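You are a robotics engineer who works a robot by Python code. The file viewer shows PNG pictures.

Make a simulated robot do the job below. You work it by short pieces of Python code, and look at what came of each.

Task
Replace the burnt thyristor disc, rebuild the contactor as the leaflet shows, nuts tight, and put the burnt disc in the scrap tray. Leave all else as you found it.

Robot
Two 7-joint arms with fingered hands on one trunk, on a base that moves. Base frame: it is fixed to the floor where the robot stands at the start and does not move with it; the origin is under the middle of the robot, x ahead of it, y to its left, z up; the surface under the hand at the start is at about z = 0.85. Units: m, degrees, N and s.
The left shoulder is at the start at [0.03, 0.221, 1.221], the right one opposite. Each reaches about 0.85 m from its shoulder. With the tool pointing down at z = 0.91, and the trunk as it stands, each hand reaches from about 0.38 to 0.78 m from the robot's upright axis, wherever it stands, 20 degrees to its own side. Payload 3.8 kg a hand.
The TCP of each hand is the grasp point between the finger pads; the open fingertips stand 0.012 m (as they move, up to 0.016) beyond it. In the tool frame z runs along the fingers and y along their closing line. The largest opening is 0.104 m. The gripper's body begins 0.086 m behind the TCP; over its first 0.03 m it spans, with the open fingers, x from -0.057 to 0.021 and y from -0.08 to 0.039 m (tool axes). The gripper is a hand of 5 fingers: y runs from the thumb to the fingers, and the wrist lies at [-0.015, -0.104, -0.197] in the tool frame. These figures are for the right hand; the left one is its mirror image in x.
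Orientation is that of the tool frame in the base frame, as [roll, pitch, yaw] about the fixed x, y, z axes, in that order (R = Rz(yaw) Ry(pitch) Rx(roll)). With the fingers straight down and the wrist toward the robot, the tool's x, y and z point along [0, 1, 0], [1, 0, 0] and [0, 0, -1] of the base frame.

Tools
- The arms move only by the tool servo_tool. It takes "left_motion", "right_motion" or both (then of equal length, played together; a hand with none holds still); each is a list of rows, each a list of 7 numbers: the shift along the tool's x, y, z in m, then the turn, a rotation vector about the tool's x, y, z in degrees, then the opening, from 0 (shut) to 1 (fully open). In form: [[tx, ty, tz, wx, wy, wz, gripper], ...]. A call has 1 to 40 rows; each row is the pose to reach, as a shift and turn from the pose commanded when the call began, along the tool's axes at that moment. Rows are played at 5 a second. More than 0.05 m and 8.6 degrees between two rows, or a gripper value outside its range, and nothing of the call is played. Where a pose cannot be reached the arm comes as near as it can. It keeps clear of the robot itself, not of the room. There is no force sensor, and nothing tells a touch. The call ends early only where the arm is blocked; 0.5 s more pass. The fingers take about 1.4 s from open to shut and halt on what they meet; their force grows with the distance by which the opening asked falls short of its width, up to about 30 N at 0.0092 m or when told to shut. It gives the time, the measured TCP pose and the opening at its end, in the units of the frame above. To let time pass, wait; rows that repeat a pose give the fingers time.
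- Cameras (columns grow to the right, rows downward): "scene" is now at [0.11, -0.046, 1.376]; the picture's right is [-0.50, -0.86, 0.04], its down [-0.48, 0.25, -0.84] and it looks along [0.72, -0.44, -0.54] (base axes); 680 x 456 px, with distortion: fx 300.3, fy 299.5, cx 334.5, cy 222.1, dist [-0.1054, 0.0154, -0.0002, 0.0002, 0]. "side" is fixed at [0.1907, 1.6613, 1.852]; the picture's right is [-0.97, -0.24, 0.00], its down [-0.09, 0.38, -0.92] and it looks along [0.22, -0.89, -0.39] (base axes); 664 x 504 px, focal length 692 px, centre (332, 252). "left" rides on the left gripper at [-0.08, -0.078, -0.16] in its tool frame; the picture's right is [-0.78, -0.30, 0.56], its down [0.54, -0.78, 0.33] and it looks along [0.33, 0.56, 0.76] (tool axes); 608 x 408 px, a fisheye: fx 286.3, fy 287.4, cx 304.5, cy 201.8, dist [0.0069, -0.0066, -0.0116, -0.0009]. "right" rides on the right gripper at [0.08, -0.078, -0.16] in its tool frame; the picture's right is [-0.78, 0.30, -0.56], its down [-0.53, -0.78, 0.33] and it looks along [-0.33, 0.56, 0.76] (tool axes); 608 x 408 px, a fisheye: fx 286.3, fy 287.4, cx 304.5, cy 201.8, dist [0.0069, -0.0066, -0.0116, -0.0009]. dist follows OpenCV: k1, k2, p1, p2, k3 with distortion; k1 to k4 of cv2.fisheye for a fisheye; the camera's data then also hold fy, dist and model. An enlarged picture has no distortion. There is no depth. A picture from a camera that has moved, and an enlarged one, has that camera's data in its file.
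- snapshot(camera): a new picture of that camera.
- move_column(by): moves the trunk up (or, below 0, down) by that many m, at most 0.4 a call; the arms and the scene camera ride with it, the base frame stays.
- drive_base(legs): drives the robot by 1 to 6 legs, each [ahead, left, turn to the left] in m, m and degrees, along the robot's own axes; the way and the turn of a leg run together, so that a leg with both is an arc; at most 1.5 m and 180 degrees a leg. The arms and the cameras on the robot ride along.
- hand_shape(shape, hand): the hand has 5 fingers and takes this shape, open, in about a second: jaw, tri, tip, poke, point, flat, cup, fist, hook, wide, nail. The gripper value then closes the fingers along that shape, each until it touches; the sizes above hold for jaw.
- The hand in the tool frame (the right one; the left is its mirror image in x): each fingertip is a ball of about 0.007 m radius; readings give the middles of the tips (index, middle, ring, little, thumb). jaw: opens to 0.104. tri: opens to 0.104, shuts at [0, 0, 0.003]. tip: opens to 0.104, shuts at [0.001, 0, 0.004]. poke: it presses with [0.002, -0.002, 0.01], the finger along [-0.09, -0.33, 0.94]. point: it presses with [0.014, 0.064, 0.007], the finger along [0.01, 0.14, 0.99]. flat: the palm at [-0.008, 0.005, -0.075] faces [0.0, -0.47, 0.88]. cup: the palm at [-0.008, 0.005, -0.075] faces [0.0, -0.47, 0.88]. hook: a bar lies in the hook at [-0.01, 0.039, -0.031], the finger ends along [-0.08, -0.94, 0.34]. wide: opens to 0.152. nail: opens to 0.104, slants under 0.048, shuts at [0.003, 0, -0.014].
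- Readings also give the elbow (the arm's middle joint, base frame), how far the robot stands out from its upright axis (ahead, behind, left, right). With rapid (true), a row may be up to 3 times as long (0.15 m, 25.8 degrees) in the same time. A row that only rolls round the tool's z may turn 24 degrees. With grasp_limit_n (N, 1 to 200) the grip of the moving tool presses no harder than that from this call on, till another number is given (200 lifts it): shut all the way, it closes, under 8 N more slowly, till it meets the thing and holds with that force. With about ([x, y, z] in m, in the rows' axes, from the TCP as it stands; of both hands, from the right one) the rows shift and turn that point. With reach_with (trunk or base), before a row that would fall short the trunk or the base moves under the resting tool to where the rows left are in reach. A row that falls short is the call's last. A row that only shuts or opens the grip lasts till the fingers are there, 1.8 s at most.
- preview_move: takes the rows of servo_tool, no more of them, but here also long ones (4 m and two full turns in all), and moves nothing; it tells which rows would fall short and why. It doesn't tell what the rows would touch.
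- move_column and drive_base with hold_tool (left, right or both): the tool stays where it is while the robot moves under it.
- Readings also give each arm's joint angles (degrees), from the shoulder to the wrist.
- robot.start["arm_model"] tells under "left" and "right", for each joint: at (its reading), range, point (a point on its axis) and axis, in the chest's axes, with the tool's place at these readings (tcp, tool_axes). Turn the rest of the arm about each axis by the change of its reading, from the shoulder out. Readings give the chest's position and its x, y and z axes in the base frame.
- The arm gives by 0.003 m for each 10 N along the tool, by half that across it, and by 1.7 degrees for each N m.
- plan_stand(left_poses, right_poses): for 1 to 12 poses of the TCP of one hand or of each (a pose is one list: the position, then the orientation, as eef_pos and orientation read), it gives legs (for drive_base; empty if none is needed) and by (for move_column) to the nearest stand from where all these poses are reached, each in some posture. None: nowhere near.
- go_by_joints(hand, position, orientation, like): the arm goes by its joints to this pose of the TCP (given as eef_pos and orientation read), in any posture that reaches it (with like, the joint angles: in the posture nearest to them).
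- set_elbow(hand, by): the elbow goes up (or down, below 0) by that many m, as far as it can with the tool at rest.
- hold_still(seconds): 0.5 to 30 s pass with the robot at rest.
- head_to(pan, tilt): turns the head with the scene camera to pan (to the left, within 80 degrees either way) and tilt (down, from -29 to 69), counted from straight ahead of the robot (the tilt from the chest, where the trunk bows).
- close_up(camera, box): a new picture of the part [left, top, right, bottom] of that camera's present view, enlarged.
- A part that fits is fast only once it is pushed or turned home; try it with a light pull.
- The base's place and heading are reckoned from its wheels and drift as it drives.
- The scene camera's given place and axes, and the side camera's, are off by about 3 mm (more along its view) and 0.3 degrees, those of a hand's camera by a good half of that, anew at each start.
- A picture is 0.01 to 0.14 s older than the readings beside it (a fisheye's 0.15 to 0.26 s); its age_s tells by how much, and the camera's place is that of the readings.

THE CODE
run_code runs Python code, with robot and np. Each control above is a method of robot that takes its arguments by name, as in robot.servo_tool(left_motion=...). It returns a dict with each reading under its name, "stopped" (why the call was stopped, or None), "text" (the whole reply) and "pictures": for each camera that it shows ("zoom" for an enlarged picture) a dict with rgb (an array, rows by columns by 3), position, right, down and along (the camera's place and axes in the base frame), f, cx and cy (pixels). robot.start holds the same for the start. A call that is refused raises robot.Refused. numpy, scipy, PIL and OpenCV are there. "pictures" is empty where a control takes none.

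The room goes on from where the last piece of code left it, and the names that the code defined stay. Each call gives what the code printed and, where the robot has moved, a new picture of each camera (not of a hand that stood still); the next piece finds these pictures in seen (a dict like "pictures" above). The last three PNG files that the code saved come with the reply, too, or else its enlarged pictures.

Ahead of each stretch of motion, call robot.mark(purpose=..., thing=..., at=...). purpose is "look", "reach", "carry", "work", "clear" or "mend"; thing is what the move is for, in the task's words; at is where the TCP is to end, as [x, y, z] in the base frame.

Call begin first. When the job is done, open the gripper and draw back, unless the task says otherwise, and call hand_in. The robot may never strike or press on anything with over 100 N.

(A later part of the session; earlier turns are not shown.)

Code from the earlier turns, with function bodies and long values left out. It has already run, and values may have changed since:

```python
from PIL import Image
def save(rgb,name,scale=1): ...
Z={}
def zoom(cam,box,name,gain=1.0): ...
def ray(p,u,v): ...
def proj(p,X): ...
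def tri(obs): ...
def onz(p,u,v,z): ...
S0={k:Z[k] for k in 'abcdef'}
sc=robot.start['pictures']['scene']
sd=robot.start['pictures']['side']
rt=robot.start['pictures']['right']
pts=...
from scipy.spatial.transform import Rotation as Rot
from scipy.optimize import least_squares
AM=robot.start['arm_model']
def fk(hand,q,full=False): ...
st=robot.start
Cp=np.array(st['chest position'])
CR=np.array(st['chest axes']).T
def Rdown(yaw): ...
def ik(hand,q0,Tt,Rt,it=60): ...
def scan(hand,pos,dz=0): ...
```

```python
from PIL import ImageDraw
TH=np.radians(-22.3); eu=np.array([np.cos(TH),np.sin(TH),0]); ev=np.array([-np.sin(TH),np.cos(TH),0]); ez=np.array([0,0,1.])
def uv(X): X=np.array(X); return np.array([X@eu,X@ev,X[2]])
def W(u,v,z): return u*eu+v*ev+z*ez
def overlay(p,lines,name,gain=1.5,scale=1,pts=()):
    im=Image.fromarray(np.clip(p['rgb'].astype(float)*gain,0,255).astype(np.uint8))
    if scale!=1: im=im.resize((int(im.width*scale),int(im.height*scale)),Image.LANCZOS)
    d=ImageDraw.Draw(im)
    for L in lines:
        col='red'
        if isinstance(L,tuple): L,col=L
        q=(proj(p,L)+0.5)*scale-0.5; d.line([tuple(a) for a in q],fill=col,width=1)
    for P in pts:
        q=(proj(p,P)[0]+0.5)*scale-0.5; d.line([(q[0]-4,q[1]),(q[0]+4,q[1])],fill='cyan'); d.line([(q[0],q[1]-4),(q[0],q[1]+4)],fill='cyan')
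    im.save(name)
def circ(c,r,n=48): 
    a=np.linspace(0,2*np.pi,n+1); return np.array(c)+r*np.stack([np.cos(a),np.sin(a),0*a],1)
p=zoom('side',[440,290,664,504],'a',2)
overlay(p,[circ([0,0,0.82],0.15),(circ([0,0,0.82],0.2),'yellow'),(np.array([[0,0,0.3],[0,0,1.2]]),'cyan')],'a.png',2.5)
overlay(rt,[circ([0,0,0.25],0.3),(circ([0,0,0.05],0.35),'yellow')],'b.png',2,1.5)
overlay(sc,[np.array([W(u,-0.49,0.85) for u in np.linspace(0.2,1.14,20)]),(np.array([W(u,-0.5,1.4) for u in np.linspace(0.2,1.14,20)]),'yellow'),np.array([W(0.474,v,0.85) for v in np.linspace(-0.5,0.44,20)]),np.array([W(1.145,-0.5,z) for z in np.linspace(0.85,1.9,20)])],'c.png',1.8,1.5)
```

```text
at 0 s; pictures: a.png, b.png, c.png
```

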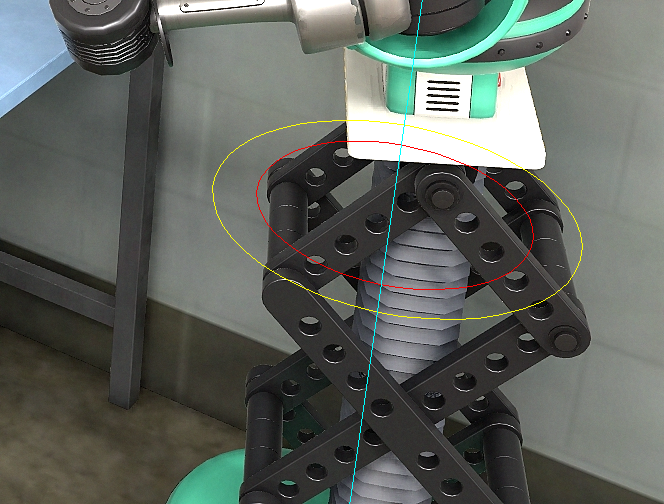

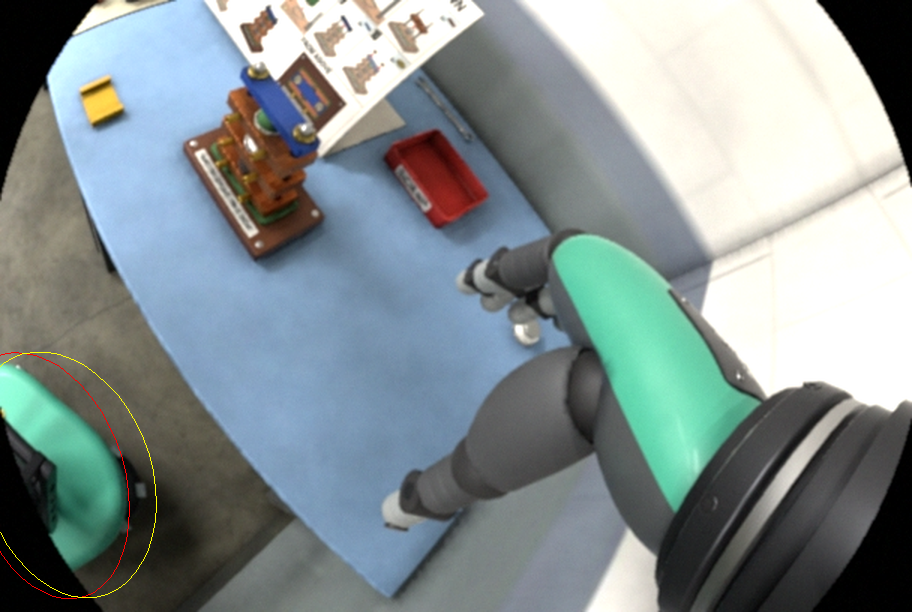

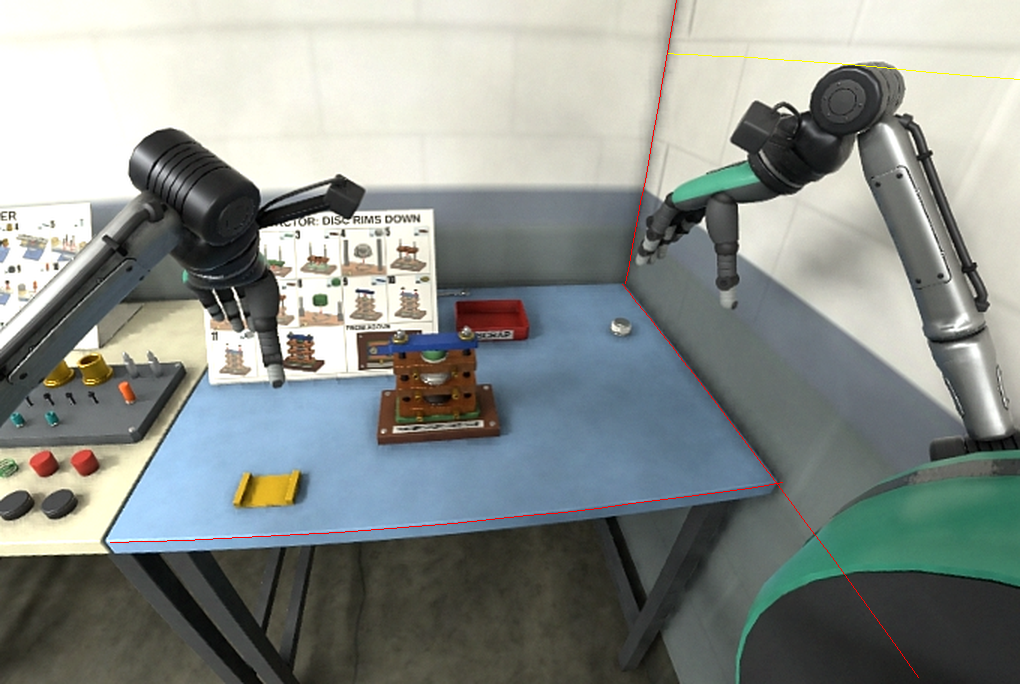

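```python
from scipy.spatial.transform import Slerp
def Rori(o): return Rot.from_euler('xyz',o,degrees=True).as_matrix()
CMD={}; GR={'left':1.0,'right':1.0}; LAST={'r':robot.start}; LOG=[]
def meas(h,r=None):
    r=r or LAST['r']; return np.array(r[h+'_eef_pos'],float),Rori(r[h+'_orientation'])
def resync(r=None,hands=('left','right')):
    for h in hands: CMD[h]=meas(h,r)
resync()
def torows(h,poses):
    p0,R0=CMD[h]; rows=[]; prev=np.zeros(3)
    for p,R,g in poses:
        t=R0.T@(np.array(p)-p0); w=Rot.from_matrix(R0.T@R).as_rotvec(); n=np.linalg.norm(w)
        if n>1e-6:
            c=[w+k*2*np.pi*w/n for k in (-1,0,1)]; w=min(c,key=lambda a:np.linalg.norm(a-prev))
        prev=w; rows.append([*map(float,t),*map(float,np.degrees(w)),float(np.clip(g,0,1))])
    return rows
def report(r,hands=('right',)):
    LAST['r']=r
    print('t',r['time_s'],'stopped',r['stopped'],'out',r.get('stands out'))
    for h in hands:
        p,R=meas(h,r); pc,Rc=CMD[h]
        print(h,'uvz',uv(p),'err mm',(uv(p)-uv(pc))*1000,'rot err',np.degrees(Rot.from_matrix(Rc.T@R).as_rotvec()).round(2),'w',r[h+'_gripper_width'],'q',r[h+'_joint angles'],'elbow',uv(r[h+'_elbow']))
def play(right=None,left=None,quiet=False,**kw):
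    a={}
    if right is not None and left is not None:
        n=max(len(right),len(left)); right=right+[right[-1]]*(n-len(right)); left=left+[left[-1]]*(n-len(left))
    for h,P in (('right',right),('left',left)):
        if P is not None: a[h+'_motion']=torows(h,P)
    r=robot.servo_tool(**a,**kw)
    hs=[h for h,P in (('right',right),('left',left)) if P is not None]
    for h,P in (('right',right),('left',left)):
        if P is not None: CMD[h]=(np.array(P[-1][0],float),P[-1][1]); GR[h]=P[-1][2]
    LAST['r']=r; LOG.append(r)
    if r['stopped']: print('!!',r['text'])
    if not quiet or r['stopped']: report(r,hs)
    return r
def preview(right=None,left=None):
    a={h+'_motion':torows(h,P) for h,P in (('right',right),('left',left)) if P is not None}
    r=robot.preview_move(**a); print(r['text']); return r
def path(h,wps,v=0.04,w=8.0,start=None,blend=0.03,n=None):
    """smooth path through waypoints (pos,R,grip[,speed]); v m/row, w deg/row; corners are rounded"""
    s0=start or (CMD[h][0],CMD[h][1],GR[h]); pts=[s0]+list(wps)
    P=[];Q=[];G=[];T=[0.0]
    for a,b in zip(pts[:-1],pts[1:]):
        vv=b[3] if len(b)>3 else v
        ang=np.degrees(Rot.from_matrix(a[1].T@b[1]).magnitude())
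        T.append(T[-1]+max(np.linalg.norm(np.array(b[0])-np.array(a[0]))/vv,ang/w,abs(b[2]-a[2])/0.15,1e-3))
    T=np.array(T); sl=Slerp(T,Rot.from_matrix(np.array([p[1] for p in pts])))
    N=n or int(np.ceil(T[-1]+1.0)); ra=min(1.0,N/2)
    vmax=T[-1]/(N-ra); out=[]
    def s_of(t):
        if t<ra: return 0.5*vmax*t*t/ra
        if t>N-ra: return T[-1]-0.5*vmax*(N-t)**2/ra
        return vmax*(t-ra/2)
    PP=np.array([p[0] for p in pts],float); GG=[p[2] for p in pts]
    for i in range(1,N+1):
        s=min(max(s_of(i),0),T[-1])
        out.append((np.array([np.interp(s,T,PP[:,k]) for k in range(3)]),sl(s).as_matrix(),float(np.interp(s,T,GG))))
    return out
YT=np.degrees(TH)
pr=path('right',[(np.array([0.404,-0.125,1.10]),Rdown(-34),0.35)],v=0.035)
pl=path('left',[(np.array([0.46,0.14,1.07]),Rdown(-45),1.0),(np.array([0.37,0.25,0.97]),Rdown(-85),1.0)],v=0.035)
print(len(pr),len(pl))
pr=path('right',[(np.array([0.404,-0.125,1.10]),Rdown(-34),0.35)],n=len(pl))
_=preview(right=pr,left=pl)
# leaflet top
print(tri([(sc,289,140),(sd,274,208)]), uv(tri([(sc,289,140),(sd,274,208)])[0]))
```

```text
11 12
every row is in reach
left fingertips at the last pose, as now bent (base frame): [[0.37, 0.191, 0.969], [0.387, 0.191, 0.968], [0.404, 0.192, 0.972], [0.418, 0.196, 0.991], [0.365, 0.308, 0.97]]
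right fingertips at the last pose, as now bent (base frame): [[0.454, -0.152, 1.098], [0.446, -0.167, 1.097], [0.436, -0.181, 1.101], [0.426, -0.192, 1.12], [0.354, -0.092, 1.099]]
(array([ 0.8752, -0.3565,  1.1131]), [0.0039, 0.0039]) [0.945  0.0023 1.1131]
at 0 s; pictures: scene, side
```

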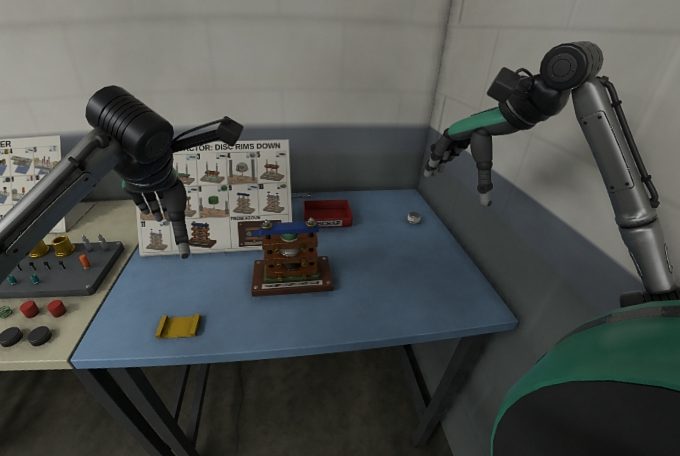

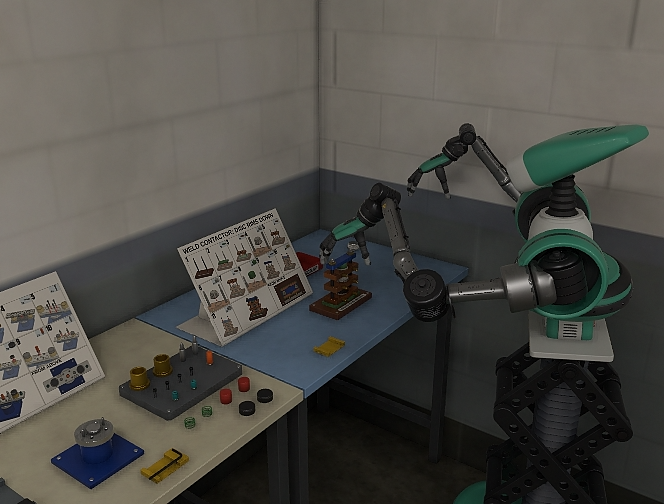

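```python
robot.mark(purpose='reach',thing='right nut of the contactor',at=[0.609,-0.294,1.10])
r=robot.hand_shape(shape='tip',hand='right'); print(r['right_fingertips'],r['right_gripper_width'])
r=play(right=pr,left=pl)
print(r['text'])
```

```text
[[-0.0003, 0.0579, 0.0029], [-0.0094, -0.004, -0.0425], [-0.0252, -0.0077, -0.051], [-0.037, -0.009, -0.0565], [-0.0003, -0.0594, 0.0019]] 0.1034
!! time_s: 2.6
left_eef_pos: [0.4902, 0.0901, 1.0785]
left_orientation: [180.0, -0.2, 57.4]
left_gripper_width: 0.1034
left_shape: jaw
left_fingertips: [[-0.006, 0.0588, 0.0024], [0.0115, 0.0587, 0.0039], [0.0274, 0.0597, -0.0001], [0.0427, 0.0573, -0.0195], [0.0005, -0.0593, 0.0026]]
left_joint angles: [64.0, 41.0, -46.0, 114.0, 60.3, -85.9, 24.3]
left_elbow: [0.2454, 0.3958, 1.1201]
right_eef_pos: [0.3941, -0.3238, 1.1419]
right_orientation: [-179.8, 0.1, 76.9]
right_gripper_width: 0.0638
right_shape: tip
right_fingertips: [[0.0006, 0.0348, 0.0047], [-0.0082, -0.0043, -0.0488], [-0.0254, -0.0066, -0.0559], [-0.0369, -0.008, -0.0634], [0.0006, -0.0339, 0.0031]]
right_joint angles: [20.0, 81.8, 11.3, 133.7, 72.2, -94.2, 52.0]
right_elbow: [0.0667, -0.5123, 1.1957]
left joints allow a turn about the tool's z of: [180.0, -170.0]
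right joints allow a turn about the tool's z of: [0.0, -130.0]
trunk travel left (down, up): [-0.295, 0.161]
robot x, y, heading: [-0.0015, -0.0005, 0.0]
stands out: [0.572, 0.349, 0.474, 0.583]
chest position: [-0.0089, 0.0008, 1.2232]
chest axes: [[0.9975, 0.0001, -0.0709], [-0.0002, 1.0, -0.0004], [0.0709, 0.0004, 0.9975]]
head pan, tilt: [-30.4, 29.3]
stopped in row 6 (right hand): the arm was blocked; the commanded pose is now the measured one
t 2.6 stopped stopped in row 6 (right hand): the arm was blocked; the commanded pose is now the measured one out [0.572, 0.349, 0.474, 0.583]
right uvz [ 0.4875 -0.15    1.1419] err mm [  66.2763 -187.6883   41.9   ] rot err [  0.18  -0.14 -20.9 ] w 0.0638 q [20.0, 81.8, 11.3, 133.7, 72.2, -94.2, 52.0] elbow [ 0.2561 -0.4487  1.1957]
left uvz [0.4193 0.2694 1.0785] err mm [ 171.8852 -102.3304  108.5   ] rot err [  0.09   0.19 -52.4 ] w 0.1034 q [64.0, 41.0, -46.0, 114.0, 60.3, -85.9, 24.3] elbow [0.0769 0.4593 1.1201]
time_s: 2.6
left_eef_pos: [0.4902, 0.0901, 1.0785]
left_orientation: [180.0, -0.2, 57.4]
left_gripper_width: 0.1034
left_shape: jaw
left_fingertips: [[-0.006, 0.0588, 0.0024], [0.0115, 0.0587, 0.0039], [0.0274, 0.0597, -0.0001], [0.0427, 0.0573, -0.0195], [0.0005, -0.0593, 0.0026]]
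left_joint angles: [64.0, 41.0, -46.0, 114.0, 60.3, -85.9, 24.3]
left_elbow: [0.2454, 0.3958, 1.1201]
right_eef_pos: [0.3941, -0.3238, 1.1419]
right_orientation: [-179.8, 0.1, 76.9]
right_gripper_width: 0.0638
right_shape: tip
right_fingertips: [[0.0006, 0.0348, 0.0047], [-0.0082, -0.0043, -0.0488], [-0.0254, -0.0066, -0.0559], [-0.0369, -0.008, -0.0634], [0.0006, -0.0339, 0.0031]]
right_joint angles: [20.0, 81.8, 11.3, 133.7, 72.2, -94.2, 52.0]
right_elbow: [0.0667, -0.5123, 1.1957]
left joints allow a turn about the tool's z of: [180.0, -170.0]
right joints allow a turn about the tool's z of: [0.0, -130.0]
trunk travel left (down, up): [-0.295, 0.161]
robot x, y, heading: [-0.0015, -0.0005, 0.0]
stands out: [0.572, 0.349, 0.474, 0.583]
chest position: [-0.0089, 0.0008, 1.2232]
chest axes: [[0.9975, 0.0001, -0.0709], [-0.0002, 1.0, -0.0004], [0.0709, 0.0004, 0.9975]]
head pan, tilt: [-30.4, 29.3]
stopped in row 6 (right hand): the arm was blocked; the commanded pose is now the measured one
at 3 s; pictures: scene, right, left, side
```

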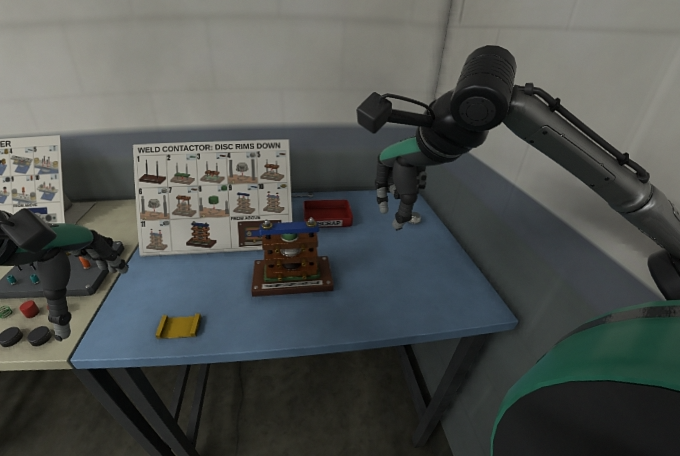

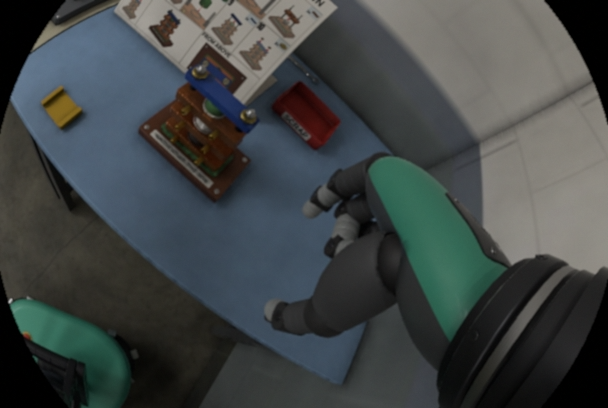

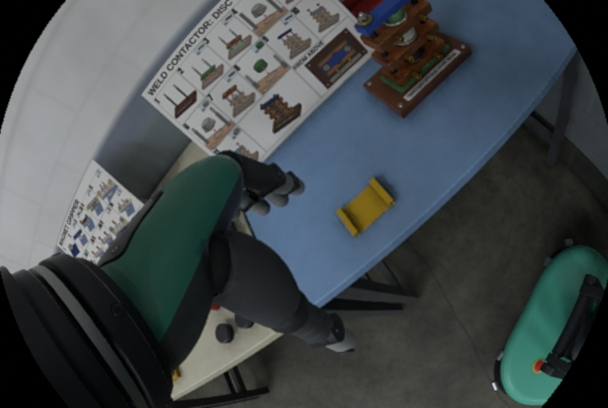

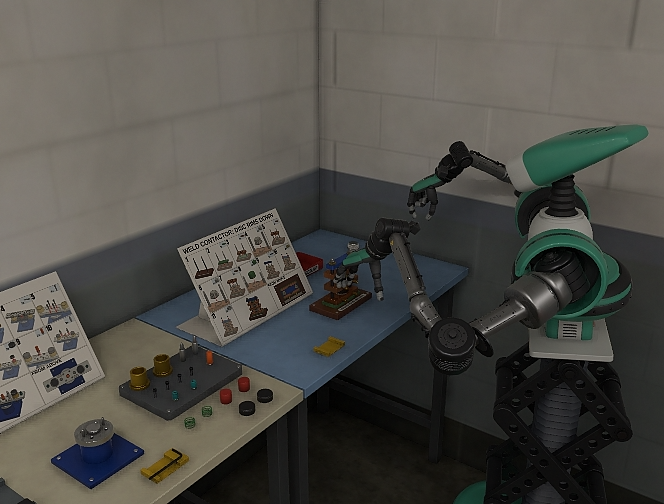

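```python
resync(); GR['right']=0.0638/0.104
_play0=play
def play(right=None,left=None,quiet=False,**kw):
    a={}
    if right is not None and left is not None:
        n=max(len(right),len(left)); right=right+[right[-1]]*(n-len(right)); left=left+[left[-1]]*(n-len(left))
    for h,P in (('right',right),('left',left)):
        if P is not None: a[h+'_motion']=torows(h,P)
    r=robot.servo_tool(**a,**kw)
    hs=[h for h,P in (('right',right),('left',left)) if P is not None]
    for h,P in (('right',right),('left',left)):
        if P is not None: CMD[h]=(np.array(P[-1][0],float),P[-1][1]); GR[h]=P[-1][2]
    LAST['r']=r; LOG.append(r)
    if not quiet or r['stopped']: report(r,hs)
    if r['stopped']:
        print('!!',r['text']); resync(r,hs); raise RuntimeError('stopped')
    return r
L1,R1,SC1,SD1=seen['left'],seen['right'],seen['scene'],seen['side']
S1=dict(seen)
print('wheels',onz(L1,569,243,0.06),onz(L1,497,388,0.06),onz(R1,133,355,0.06),onz(R1,12,302,0.06))
zoom('left',[480,225,608,408],'a',2.0)
zoom('left',[330,240,450,340],'b',2.5)
zoom('side',[255,385,345,504],'c',3)
```

```text
wheels [ 0.1348 -0.3064  0.06  ] [0.1235 0.3009 0.06  ] [ 0.1364 -0.2741  0.06  ] [0.1431 0.3119 0.06  ]
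at 3 s; pictures: a.png, b.png, c.png
```

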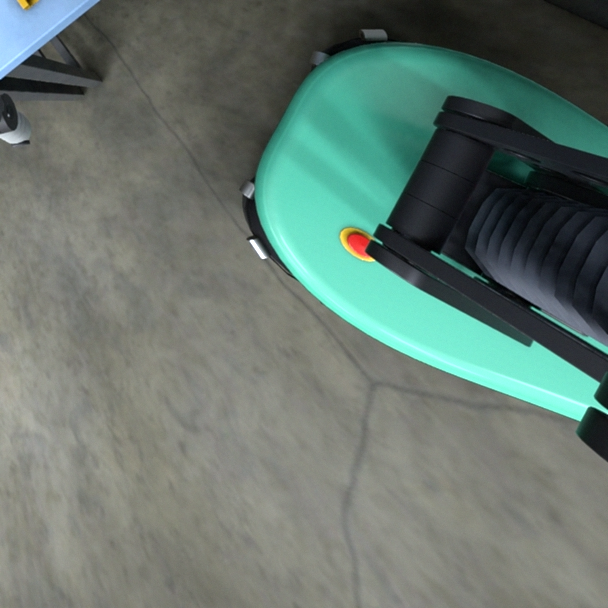

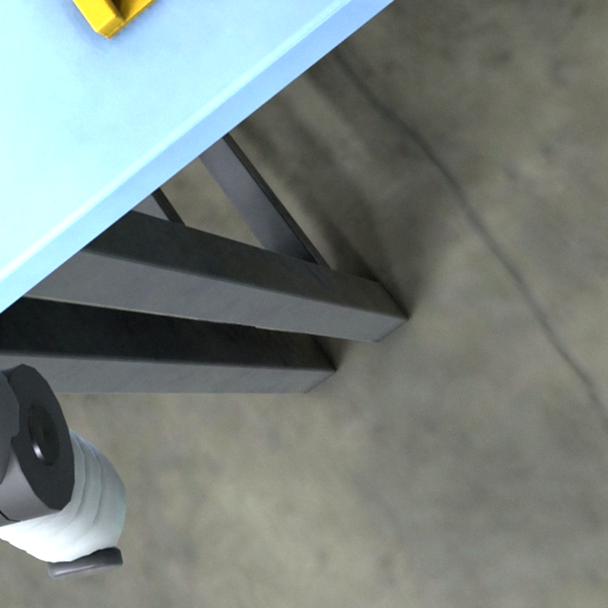

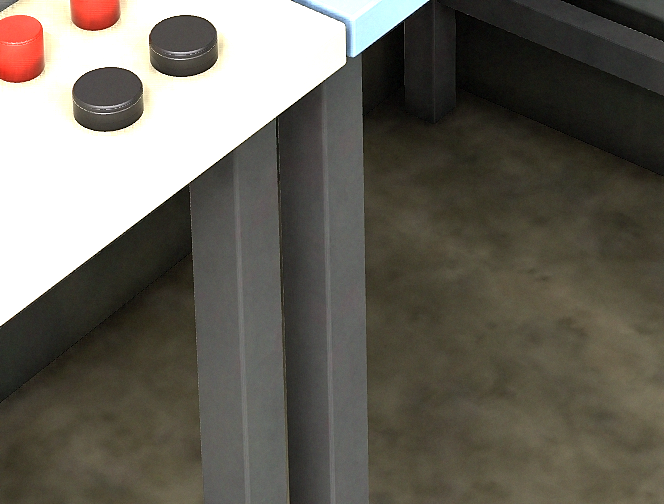

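```python
print('leg',uv(onz(Z['b'],408,318,0)),uv(onz(Z['b'],378,342,0)))
robot.mark(purpose='reach',thing='right nut of the contactor',at=[0.609,-0.294,1.10])
r=robot.drive_base(legs=[[0.28,0.064,-22.3]]); LAST['r']=r
print(r['text'])
r=robot.head_to(pan=-18,tilt=44); LAST['r']=r
resync(); print(uv([*r['robot x, y, heading'][:2],0]))
```

```text
leg [0.518  0.3871 0.    ] [0.5162 0.4237 0.    ]
time_s: 6.5
left_eef_pos: [0.7756, -0.1042, 1.0782]
left_orientation: [180.0, -0.2, 34.1]
left_gripper_width: 0.1034
left_shape: jaw
left_fingertips: [[-0.006, 0.0588, 0.0024], [0.0115, 0.0587, 0.0039], [0.0274, 0.0597, -0.0001], [0.0427, 0.0573, -0.0195], [0.0005, -0.0593, 0.0026]]
left_joint angles: [64.0, 41.0, -46.0, 114.0, 60.1, -85.9, 24.4]
left_elbow: [0.6705, 0.2773, 1.1211]
right_eef_pos: [0.522, -0.4461, 1.1417]
right_orientation: [-179.8, 0.1, 53.5]
right_gripper_width: 0.0685
right_shape: tip
right_fingertips: [[0.0, 0.043, 0.004], [-0.0094, -0.0035, -0.047], [-0.0254, -0.007, -0.0552], [-0.0358, -0.0082, -0.0625], [0.0, -0.044, 0.0028]]
right_joint angles: [19.9, 81.7, 11.4, 133.6, 72.2, -94.2, 51.9]
right_elbow: [0.1504, -0.489, 1.1945]
trunk travel left (down, up): [-0.295, 0.162]
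robot x, y, heading: [0.2912, 0.0113, -23.3]
stands out: [0.573, 0.367, 0.474, 0.583]
chest position: [0.2816, 0.0129, 1.2239]
chest axes: [[0.9158, -0.3952, -0.071], [0.3962, 0.9181, 0.0], [0.0652, -0.0281, 0.9975]]
head pan, tilt: [-30.4, 29.3]
[0.2649 0.1209 0.    ]
at 8 s; pictures: scene, right, left, side
```

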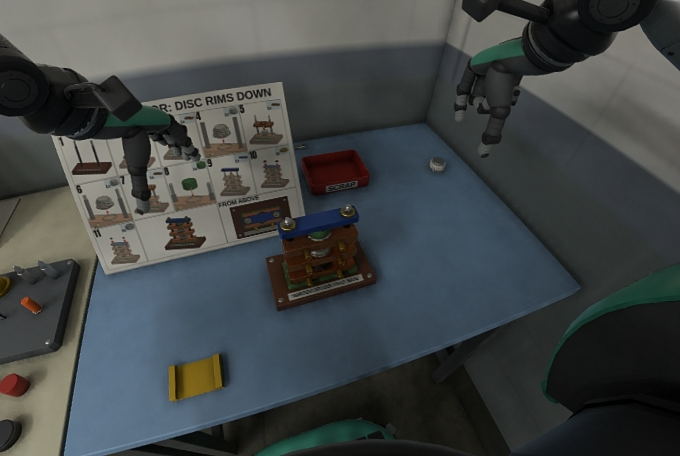

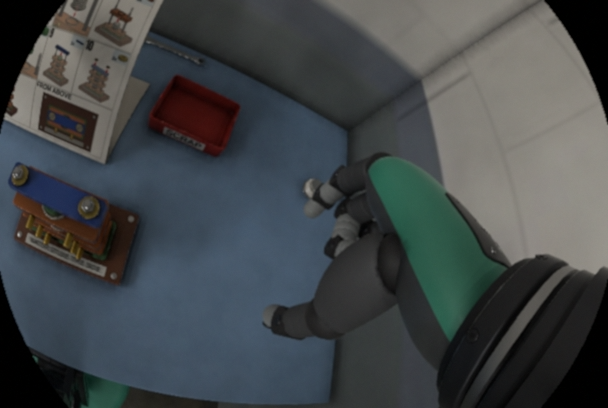

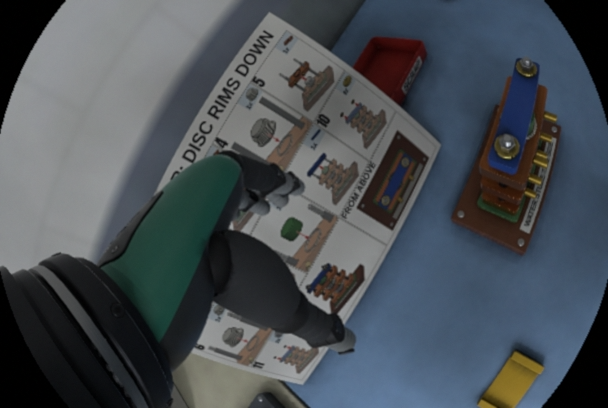

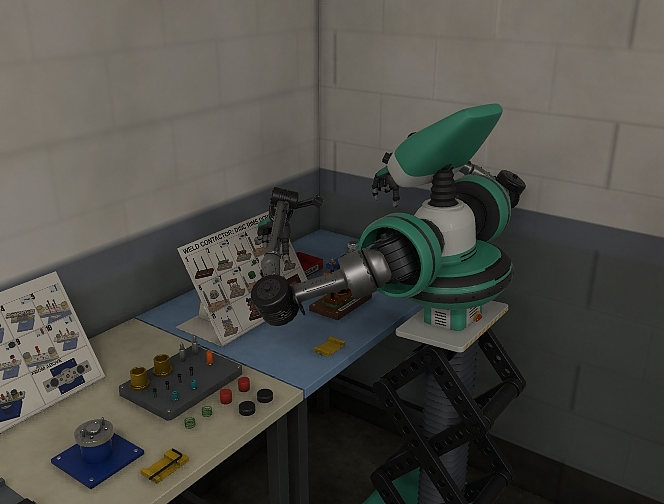

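```python
S2=dict(seen); S2['r']=LAST['r']
S2['zs']=zoom('scene',[265,195,375,275],'a',1.7)
S2['zl']=zoom('left',[470,50,570,180],'b',1.7)
S2['zr']=zoom('right',[0,150,130,270],'c',1.7)
```

```text
at 8 s; pictures: a.png, b.png, c.png
```

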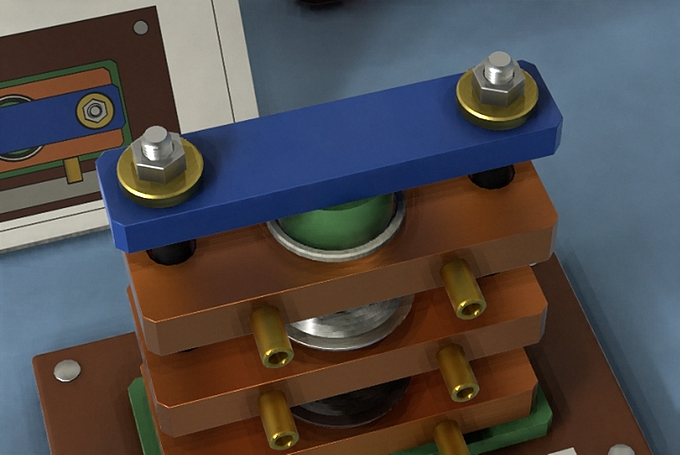

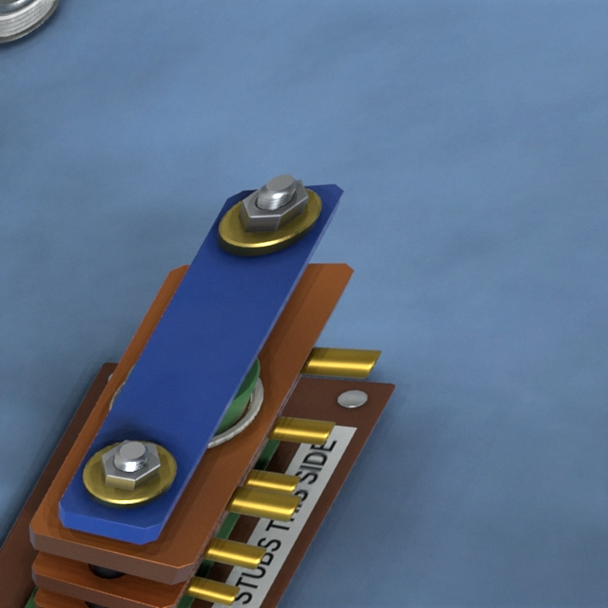

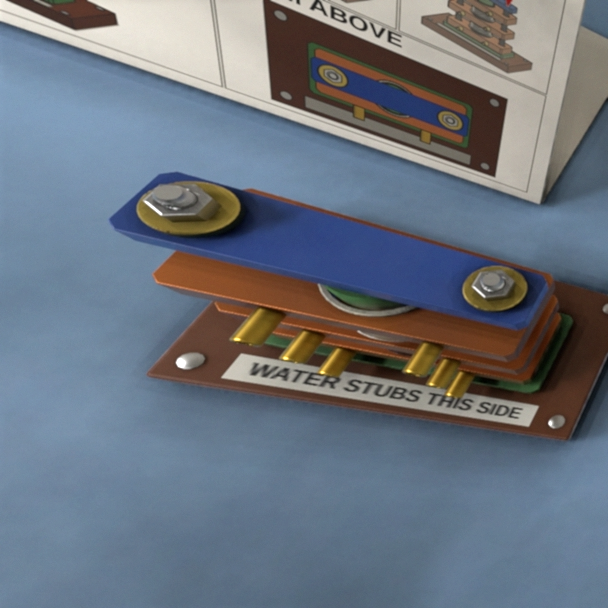

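```python
OBS=[]  # (camname, frame, shot id, picture, point name, u, v)
def add(cam,fr,sid,p,d):
    for k,q in d.items():
        if q is not None: OBS.append((cam,fr,sid,{a:b for a,b in p.items() if a!='rgb'},k,q[0],q[1]))
add('scene',0,'s0',S0['a'],dict(L=(143,93),R=(520,76))); add('side',0,'d0',S0['b'],dict(L=(171,175),R=(399,50)))
add('right',0,'r0',S0['c'],dict(L=(190,89),R=(452,427))); add('left',0,'l0',S0['d'],dict(L=(213,461),R=(376,408),rFL=(197,571),rFR=(387,539),rBL=(185,515)))
D=dict(rFL=[(77,341),(303,406),(119,173)],rFR=[(568,305),(592,219),(394,510)],rBL=[(96,172),(85,332),None],rBR=[(539,144),None,(561,430)],
  s1L=[(240,291),(395,297),(224,261)],s1R=[(405,280),(492,236),(317,377)],s2L=[(233,197),(396,181),(231,192)],s2R=[(403,185),(492,121),(331,316)],s3L=[(224,98),(396,64),(239,109)],s3R=[(400,87),None,(348,247)])
for i,(c,k,s) in enumerate([('scene','la','s0'),('side','lb','d0'),('right','lc','r0')]): add(c,0,s,S0[k],{n:o[i] for n,o in D.items()})
for i,(c,k,s) in enumerate([('scene','ra','s0'),('left','rb','l0'),('side','rc','d0')]): add(c,0,s,S0[k],{n:o[i] for n,o in pts.items()})
add('scene',1,'s1',S2['zs'],dict(L=(155,134),R=(499,59),rBL=(66,370),s3L=(278,355),s3R=(470,306),s2L=(285,438),s2R=(463,390)))
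add('left',1,'l1',S2['zl'],dict(L=(133,449),R=(282,183),rFR=(352,399)))
add('right',1,'r1',S2['zr'],dict(L=(171,191),R=(493,277),rFL=(190,361),rFR=(556,422)))
CAMS=['scene','side','left','right']; PRI=dict(scene=(3e-3,0.3),side=(3e-3,0.3),left=(1.7e-3,0.17),right=(1.7e-3,0.17))
COR={c:np.zeros(6) for c in CAMS}; ODO=np.zeros(3); PT={}
def fix(p,cam,fr=1,cor=None,odo=None,extra=None):
    cor=COR[cam] if cor is None else cor; odo=ODO if odo is None else odo
    if extra is not None: cor=cor+extra
    R=np.stack([p['right'],p['down'],p['along']],1); U,_,Vt=np.linalg.svd(R); R=U@Vt
    o=np.array(p['position'])+R@cor[:3]; R=R@Rot.from_rotvec(cor[3:]).as_matrix()
    if fr==0 or cam=='side':
        Rz=Rot.from_rotvec([0,0,odo[2]]).as_matrix(); c=np.array([0.63,-0.25,0]); o=Rz@(o-c)+c+np.array([odo[0],odo[1],0]); R=Rz@R
    q=dict(p); q.update(position=o,right=R[:,0],down=R[:,1],along=R[:,2]); return q
def ba(verbose=True,shot_sig=(3e-4,0.05),extra_res=None):
    global ODO
    names=sorted({o[4] for o in OBS}); shots=sorted({o[2] for o in OBS if o[0]!='side'})
    for n in names:
        if n not in PT: PT[n]=tri([(fix(o[3],o[0],o[1]),o[5],o[6]) for o in OBS if o[4]==n])[0]
    x0=np.r_[np.concatenate([COR[c] for c in CAMS]),ODO,np.concatenate([PT[n] for n in names]),np.zeros(6*len(shots))]
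    groups={}
    for i,o in enumerate(OBS): groups.setdefault((o[0],o[1],o[2],o[3]['f'],o[3]['cx'],o[3]['cy']),[]).append(o)
    def unpack(x):
        return {c:x[6*i:6*i+6] for i,c in enumerate(CAMS)},x[24:27],{n:x[27+3*i:30+3*i] for i,n in enumerate(names)},{s:x[27+3*len(names)+6*i:][:6] for i,s in enumerate(shots)}
    def res(x,show=False):
        C,od,P,SH=unpack(x); out=[]
        for key,os_ in groups.items():
            p=fix(os_[0][3],key[0],key[1],C[key[0]],od,SH.get(key[2]))
            e=proj(p,[P[o[4]] for o in os_])-np.array([o[5:7] for o in os_]); out.append(e.ravel()/1.2)
            if show: print(key[:3],{o[4]:tuple(np.round(a,1).tolist()) for o,a in zip(os_,e)})
        for c in CAMS: out+= [C[c][:3]/PRI[c][0],C[c][3:]/np.radians(PRI[c][1])]
        out.append(od/np.array([0.01,0.01,0.02]))
        for s in shots: out+=[SH[s][:3]/shot_sig[0],SH[s][3:]/np.radians(shot_sig[1])]
        out.append([(P['L'][2]-P['R'][2])/1e-4])
        if extra_res: out.append(extra_res(C,P,SH))
        return np.concatenate(out)
    s=least_squares(res,x0,x_scale=1e-3)
    C,ODO,P,SH=unpack(s.x); COR.update(C); PT.update(P)
    cov=np.linalg.inv(s.jac.T@s.jac); sd_=np.sqrt(np.diag(cov))
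    if verbose:
        res(s.x,True); print('cost',s.cost,'odo',ODO)
        for c in CAMS: print(c,C[c][:3]*1000,np.degrees(C[c][3:]))
        for i,n in enumerate(names): print(n,uv(P[n]),(sd_[27+3*i:30+3*i]*1000).round(1))
    return SH
SH=ba()
```

```text
('scene', 0, 's0') {'L': (-0.3, 0.7), 'R': (0.6, 0.5)}
('side', 0, 'd0') {'L': (-0.1, -0.5), 'R': (-0.1, 0.3)}
('right', 0, 'r0') {'L': (1.5, 0.0), 'R': (-0.3, -0.3)}
('left', 0, 'l0') {'L': (2.0, 1.3), 'R': (-1.0, -0.1), 'rFL': (0.1, -0.6), 'rFR': (-0.8, 0.2), 'rBL': (-0.1, -0.3)}
('scene', 0, 's0') {'rFL': (-0.1, 0.9), 'rFR': (-0.5, 0.2), 'rBL': (-0.5, 0.5), 'rBR': (0.2, 0.3), 's1L': (0.5, -0.9), 's1R': (0.6, -0.9), 's2L': (0.3, -0.3), 's2R': (-0.6, 0.0), 's3L': (-0.5, -1.0), 's3R': (0.1, -0.1)}
('side', 0, 'd0') {'rFL': (0.6, -0.2), 'rFR': (0.3, 0.2), 'rBL': (-0.1, -0.2), 's1L': (-0.4, 0.3), 's1R': (-0.3, 0.5), 's2L': (0.0, -0.3), 's2R': (-0.0, 0.2), 's3L': (0.2, -0.5)}
('right', 0, 'r0') {'rFL': (-0.1, -0.8), 'rFR': (-0.2, -0.7), 'rBR': (0.1, -0.4), 's1L': (-0.9, 0.5), 's1R': (-0.8, 0.2), 's2L': (-0.0, 0.5), 's2R': (0.1, -0.1), 's3L': (-0.1, 1.5), 's3R': (-0.0, 0.1)}
('scene', 0, 's0') {'FLt': (0.1, -0.7), 'BLt': (-0.2, 0.6), 'BRt': (0.0, -0.7), 'FRt': (0.0, 0.6)}
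('left', 0, 'l0') {'FLt': (-0.4, -0.2), 'BLt': (0.3, -0.2), 'BRt': (-0.1, 0.1), 'FRt': (0.3, 0.3)}
('side', 0, 'd0') {'FLt': (0.8, 0.7), 'BLt': (-0.3, -0.5), 'BRt': (0.4, 0.6), 'FRt': (-1.0, -0.7)}
('scene', 1, 's1') {'L': (0.7, 0.2), 'R': (-0.0, -0.6), 'rBL': (0.4, -0.2), 's3L': (-0.7, 0.4), 's3R': (-0.1, 0.1), 's2L': (-0.6, 0.4), 's2R': (0.6, -0.2)}
('left', 1, 'l1') {'L': (-0.2, 0.8), 'R': (-0.7, -1.1), 'rFR': (0.7, -0.1)}
('right', 1, 'r1') {'L': (-1.2, -0.3), 'R': (-0.4, 1.4), 'rFL': (0.6, -1.0), 'rFR': (2.1, -0.9)}
cost 20.036466069234308 odo [-0.0006 -0.0048 -0.0131]
scene [2.2272 1.6451 0.7794] [-0.1376  0.1138  0.1762]
side [ 0.5578 -1.0267 -0.2136] [0.161  0.0158 0.0779]
left [-1.177   0.1849  1.196 ] [ 0.0081  0.0521 -0.0915]
right [-0.4254  0.3501 -0.8165] [ 0.0626 -0.0208  0.1559]
BLt [0.5743 0.2823 0.8623] [1.3 1.  1.5]
BRt [0.5729 0.203  0.8623] [1.2 1.  1.5]
FLt [0.523  0.2826 0.863 ] [1.4 1.  1.4]
FRt [0.5219 0.2041 0.8623] [1.3 1.  1.4]
L [0.675  0.0487 1.0243] [1.  1.  1.4]
R [ 0.6734 -0.0473  1.0243] [1.1 1.1 1.4]
rBL [0.7195 0.0841 0.8718] [1.1 1.1 1.6]
rBR [ 0.7174 -0.0839  0.8712] [1.7 1.3 2.1]
rFL [0.6315 0.0855 0.8718] [1.1 1.1 1.5]
rFR [ 0.6292 -0.0827  0.8712] [1.2 1.1 1.6]
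s1L [0.6342 0.0297 0.8866] [1.1 1.1 1.5]
s1R [ 0.6333 -0.0265  0.8862] [1.1 1.1 1.6]
s2L [0.6343 0.0293 0.9286] [1.1 1.1 1.5]
s2R [ 0.6337 -0.0264  0.9285] [1.1 1.1 1.5]
s3L [0.6344 0.0296 0.9703] [1.1 1.  1.4]
s3R [ 0.6338 -0.0266  0.9699] [1.1 1.1 1.5]
at 8 s; pictures: none, as the robot has not moved
```

```python
d=(PT['rFL']-PT['rFR'])+(PT['rBL']-PT['rBR'])+(PT['L']-PT['R']); YT=np.degrees(np.arctan2(d[1],d[0]))-90; print(YT)
TH=np.radians(YT); eu=np.array([np.cos(TH),np.sin(TH),0]); ev=np.array([-np.sin(TH),np.cos(TH),0])
for n in ('L','R','s1L','s1R','s3L','s3R','rFL','rBR','FLt','BRt'): print(n,uv(PT[n]))
def hexa(c,af,ang,z):  # ang: direction of a flat's normal in table frame
    a=np.radians(YT+ang+30+60*np.arange(7)); return np.stack([c[0]+af/np.sqrt(3)*np.cos(a),c[1]+af/np.sqrt(3)*np.sin(a),z+0*a],1)
def atz(c,z): return np.array([c[0],c[1],z])
def zoomat(cam,X,half,name=None,gain=1.6):
    p=seen_now(cam); q=proj(p,X)[0]
    H,Wd=p['rgb'].shape[:2]
    box=[max(0,q[0]-half),max(0,q[1]-half*H/Wd),min(Wd,q[0]+half),min(H,q[1]+half*H/Wd)]
    z=robot.close_up(camera=cam,box=[int(round(b)) for b in box])['pictures']['zoom']
    z=fix(z,cam)
    if name: Z[name]=z; save(np.clip(z['rgb'].astype(float)*gain,0,255),name+'.png')
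    return z
def seen_now(cam): return fix(robot.snapshot(camera=cam)['pictures'][cam],cam)
def crop(p,X,half,scale=2):
    q=proj(p,X)[0]; x0=int(q[0]-half); y0=int(q[1]-half)
    im=Image.fromarray(p['rgb'].astype(np.uint8)).crop((x0,y0,x0+2*half,y0+2*half)).resize((int(2*half*scale),)*2,Image.BICUBIC)
    o=dict(p); o.update(rgb=np.array(im),f=p['f']*scale,cx=(p['cx']-x0)*scale,cy=(p['cy']-y0)*scale)
    if 'fy' in p: o['fy']=p['fy']*scale
    return o
zR=zoomat('scene',PT['R']-0.01*ez,20); zL=zoomat('scene',PT['L']-0.01*ez,20)
cR=crop(zR,PT['R']-0.012*ez,130,3); cL=crop(zL,PT['L']-0.012*ez,130,3)
overlay(cR,[],'a.png',1.7,pts=[PT['R']]); overlay(cL,[],'b.png',1.7,pts=[PT['L']])
cS=crop(fix(S0['b'],'side',0),PT['L']-0.012*ez,100,3); overlay(cS,[],'c.png',2,pts=[PT['L']])
```

```text
-23.088561503263122
L [0.6743 0.0579 1.0243]
R [ 0.674  -0.0381  1.0243]
s1L [0.6337 0.0384 0.8866]
s1R [ 0.6336 -0.0178  0.8862]
s3L [0.6339 0.0383 0.9703]
s3R [ 0.6341 -0.0178  0.9699]
rFL [0.6302 0.0942 0.8718]
rBR [ 0.7185 -0.0741  0.8712]
FLt [0.519  0.2898 0.863 ]
BRt [0.57   0.2108 0.8623]
at 8 s; pictures: a.png, b.png, c.png
```

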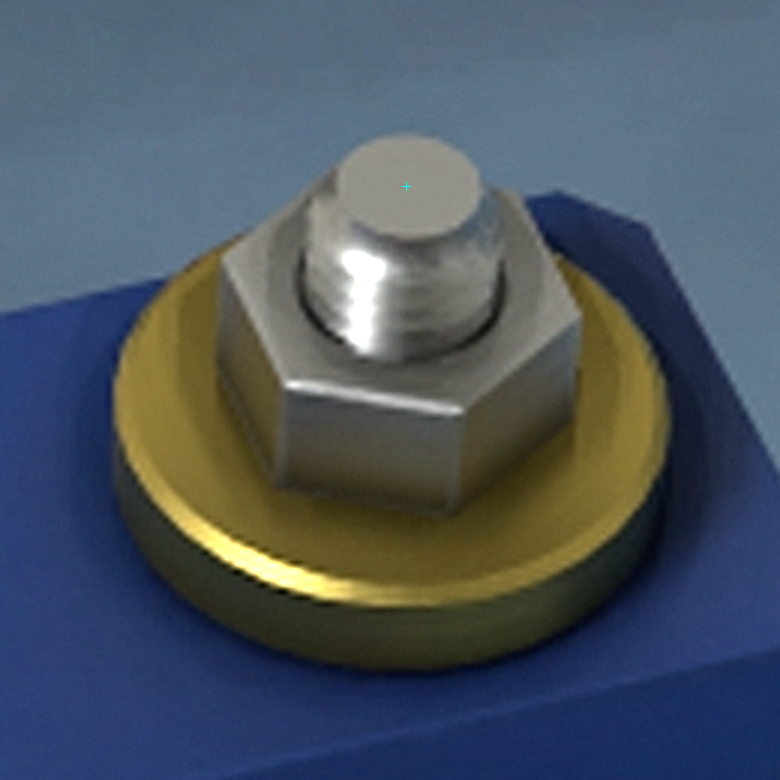

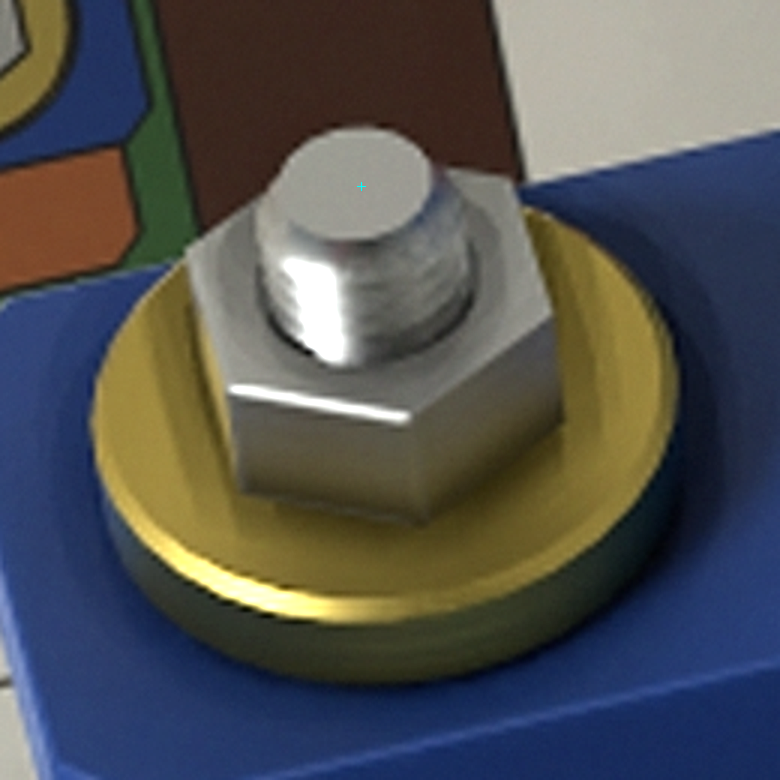

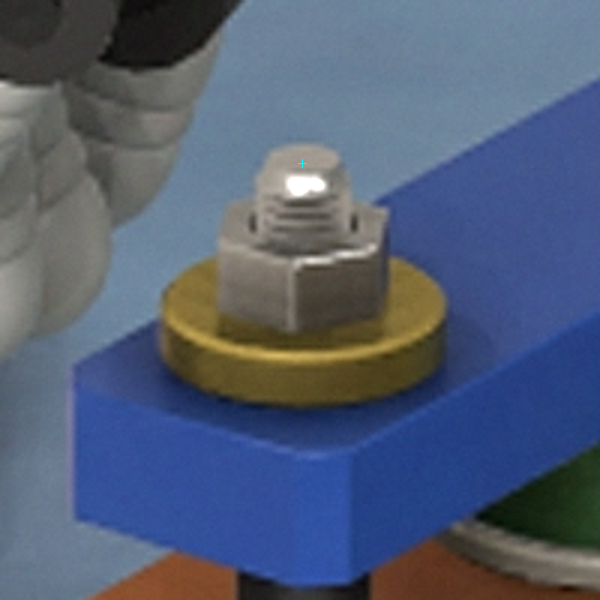

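```python
def fithex(p,c,top,bot):
    def res(x):
        out=[]
        for P,z in ((top,x[1]),(bot,x[2])):
            q=proj(p,hexa(c,x[3],x[0],z)[:6])
            for a in P: e=q-np.array(a); out+=list(e[np.argmin(np.hypot(*e.T))])
        return np.array(out)
    best=min((least_squares(res,[a,1.018,1.011,0.013],x_scale=[1,1e-3,1e-3,1e-3]) for a in (0,20,40)),key=lambda s:s.cost)
    print(best.x,best.cost); return best.x
hR=fithex(cR,PT['R'],[(222,255),(286,386),(466,411),(581,314),(521,195)],[(275,488),(453,516),(574,420)])
hL=fithex(cL,PT['L'],[(185,250),(232,388),(413,418),(556,313),(512,180)],[(240,492),(427,523),(565,420)])
def nutmodel(c,ang,zt=1.0183,zb=1.0113):
    return [hexa(c,0.013,ang,zt),hexa(c,0.013,ang,zb),(circ(atz(c,1.0113),0.012),'lime'),(circ(atz(c,1.0068),0.012),'lime')]
overlay(cR,nutmodel(PT['R'],hR[0]),'a.png',1.7); overlay(cS,nutmodel(PT['L'],hL[0]),'b.png',2)
```

```text
[30.1646  1.0185  1.0124  0.0131] 74.14178663068942
[29.3328  1.0188  1.0126  0.0129] 85.26258013151596
at 8 s; pictures: a.png, b.png
```

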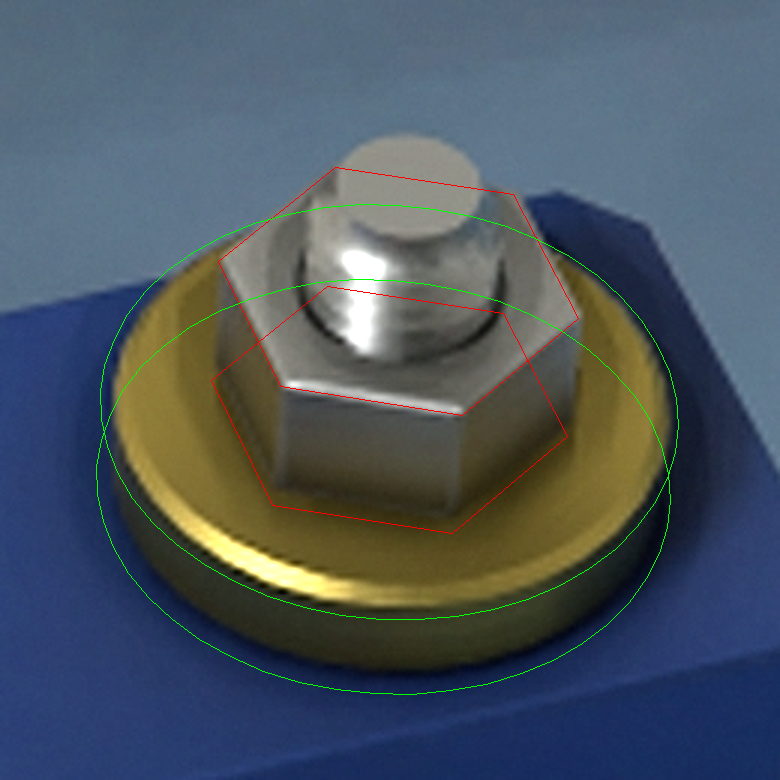

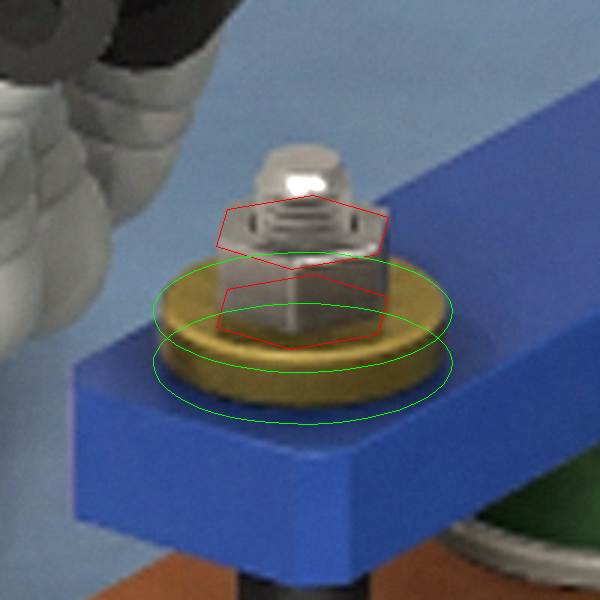

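```python
def RT(yaw,lean=0,pitch=0):
    R=Rdown(YT+yaw)
    return R@Rot.from_euler('yx',[lean,pitch],degrees=True).as_matrix()
GR['right']=0.0685/0.104
for nm in 'RL':
  for y0,y1 in ((-30,210),(-90,210),(-30,270)):
    c=atz(PT[nm],1.0226)
    P=[(atz(c,1.07),RT(y0),0.3),(c,RT(y0),0.3)]+[(c,RT(y),0.1) for y in np.arange(y0+20,y1+1,20)]+[(c,RT(y),0.1) for y in np.arange(y1-20,y0-1,-20)]
    print(nm,y0,y1,len(P))
    try: _=preview(right=P)
    except robot.Refused as e: print('refused',e)
```

```text
R -30 210 26
right hand would fall short: row 13, 14, 15, 16 (row 13: joint 1, 2 at its end (1 is at the shoulder); short by 0.002 m and 10.0 degrees; another posture of the arm reaches the last pose; with reach_with the robot looks for a place from which the rows are in reach)
right fingertips at the last pose, as now bent (base frame): [[0.631, -0.332, 1.02], [0.597, -0.3, 1.071], [0.582, -0.307, 1.079], [0.573, -0.313, 1.086], [0.58, -0.264, 1.021]]
R -90 210 32
every row is in reach
right fingertips at the last pose, as now bent (base frame): [[0.59, -0.337, 1.02], [0.599, -0.291, 1.071], [0.586, -0.282, 1.079], [0.576, -0.276, 1.086], [0.623, -0.258, 1.021]]
R -30 270 32
right hand would fall short: row 13, 14, 15, 16, 17, 18, 19, 20, 21, 22 (row 13: joint 1, 2 at its end (1 is at the shoulder); short by 0.002 m and 10.0 degrees; another posture of the arm reaches the last pose; with reach_with the robot looks for a place from which the rows are in reach)
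right fingertips at the last pose, as now bent (base frame): [[0.631, -0.332, 1.02], [0.597, -0.3, 1.071], [0.582, -0.307, 1.079], [0.573, -0.313, 1.086], [0.58, -0.264, 1.021]]
L -30 210 26
every row is in reach
right fingertips at the last pose, as now bent (base frame): [[0.669, -0.243, 1.02], [0.635, -0.212, 1.071], [0.62, -0.219, 1.079], [0.611, -0.225, 1.086], [0.618, -0.175, 1.021]]
L -90 210 32
every row is in reach
right fingertips at the last pose, as now bent (base frame): [[0.628, -0.248, 1.02], [0.637, -0.202, 1.071], [0.624, -0.193, 1.079], [0.614, -0.188, 1.086], [0.661, -0.17, 1.021]]
L -30 270 32
right hand would fall short: row 16, 17, 18 (row 16: joint 6, 7 at its end (1 is at the shoulder); short by 0.001 m and 5.0 degrees; another posture of the arm reaches the last pose; with reach_with the robot looks for a place from which the rows are in reach)
right fingertips at the last pose, as now bent (base frame): [[0.669, -0.243, 1.02], [0.635, -0.212, 1.071], [0.62, -0.219, 1.079], [0.611, -0.225, 1.086], [0.618, -0.175, 1.021]]
at 8 s; pictures: scene, side
```

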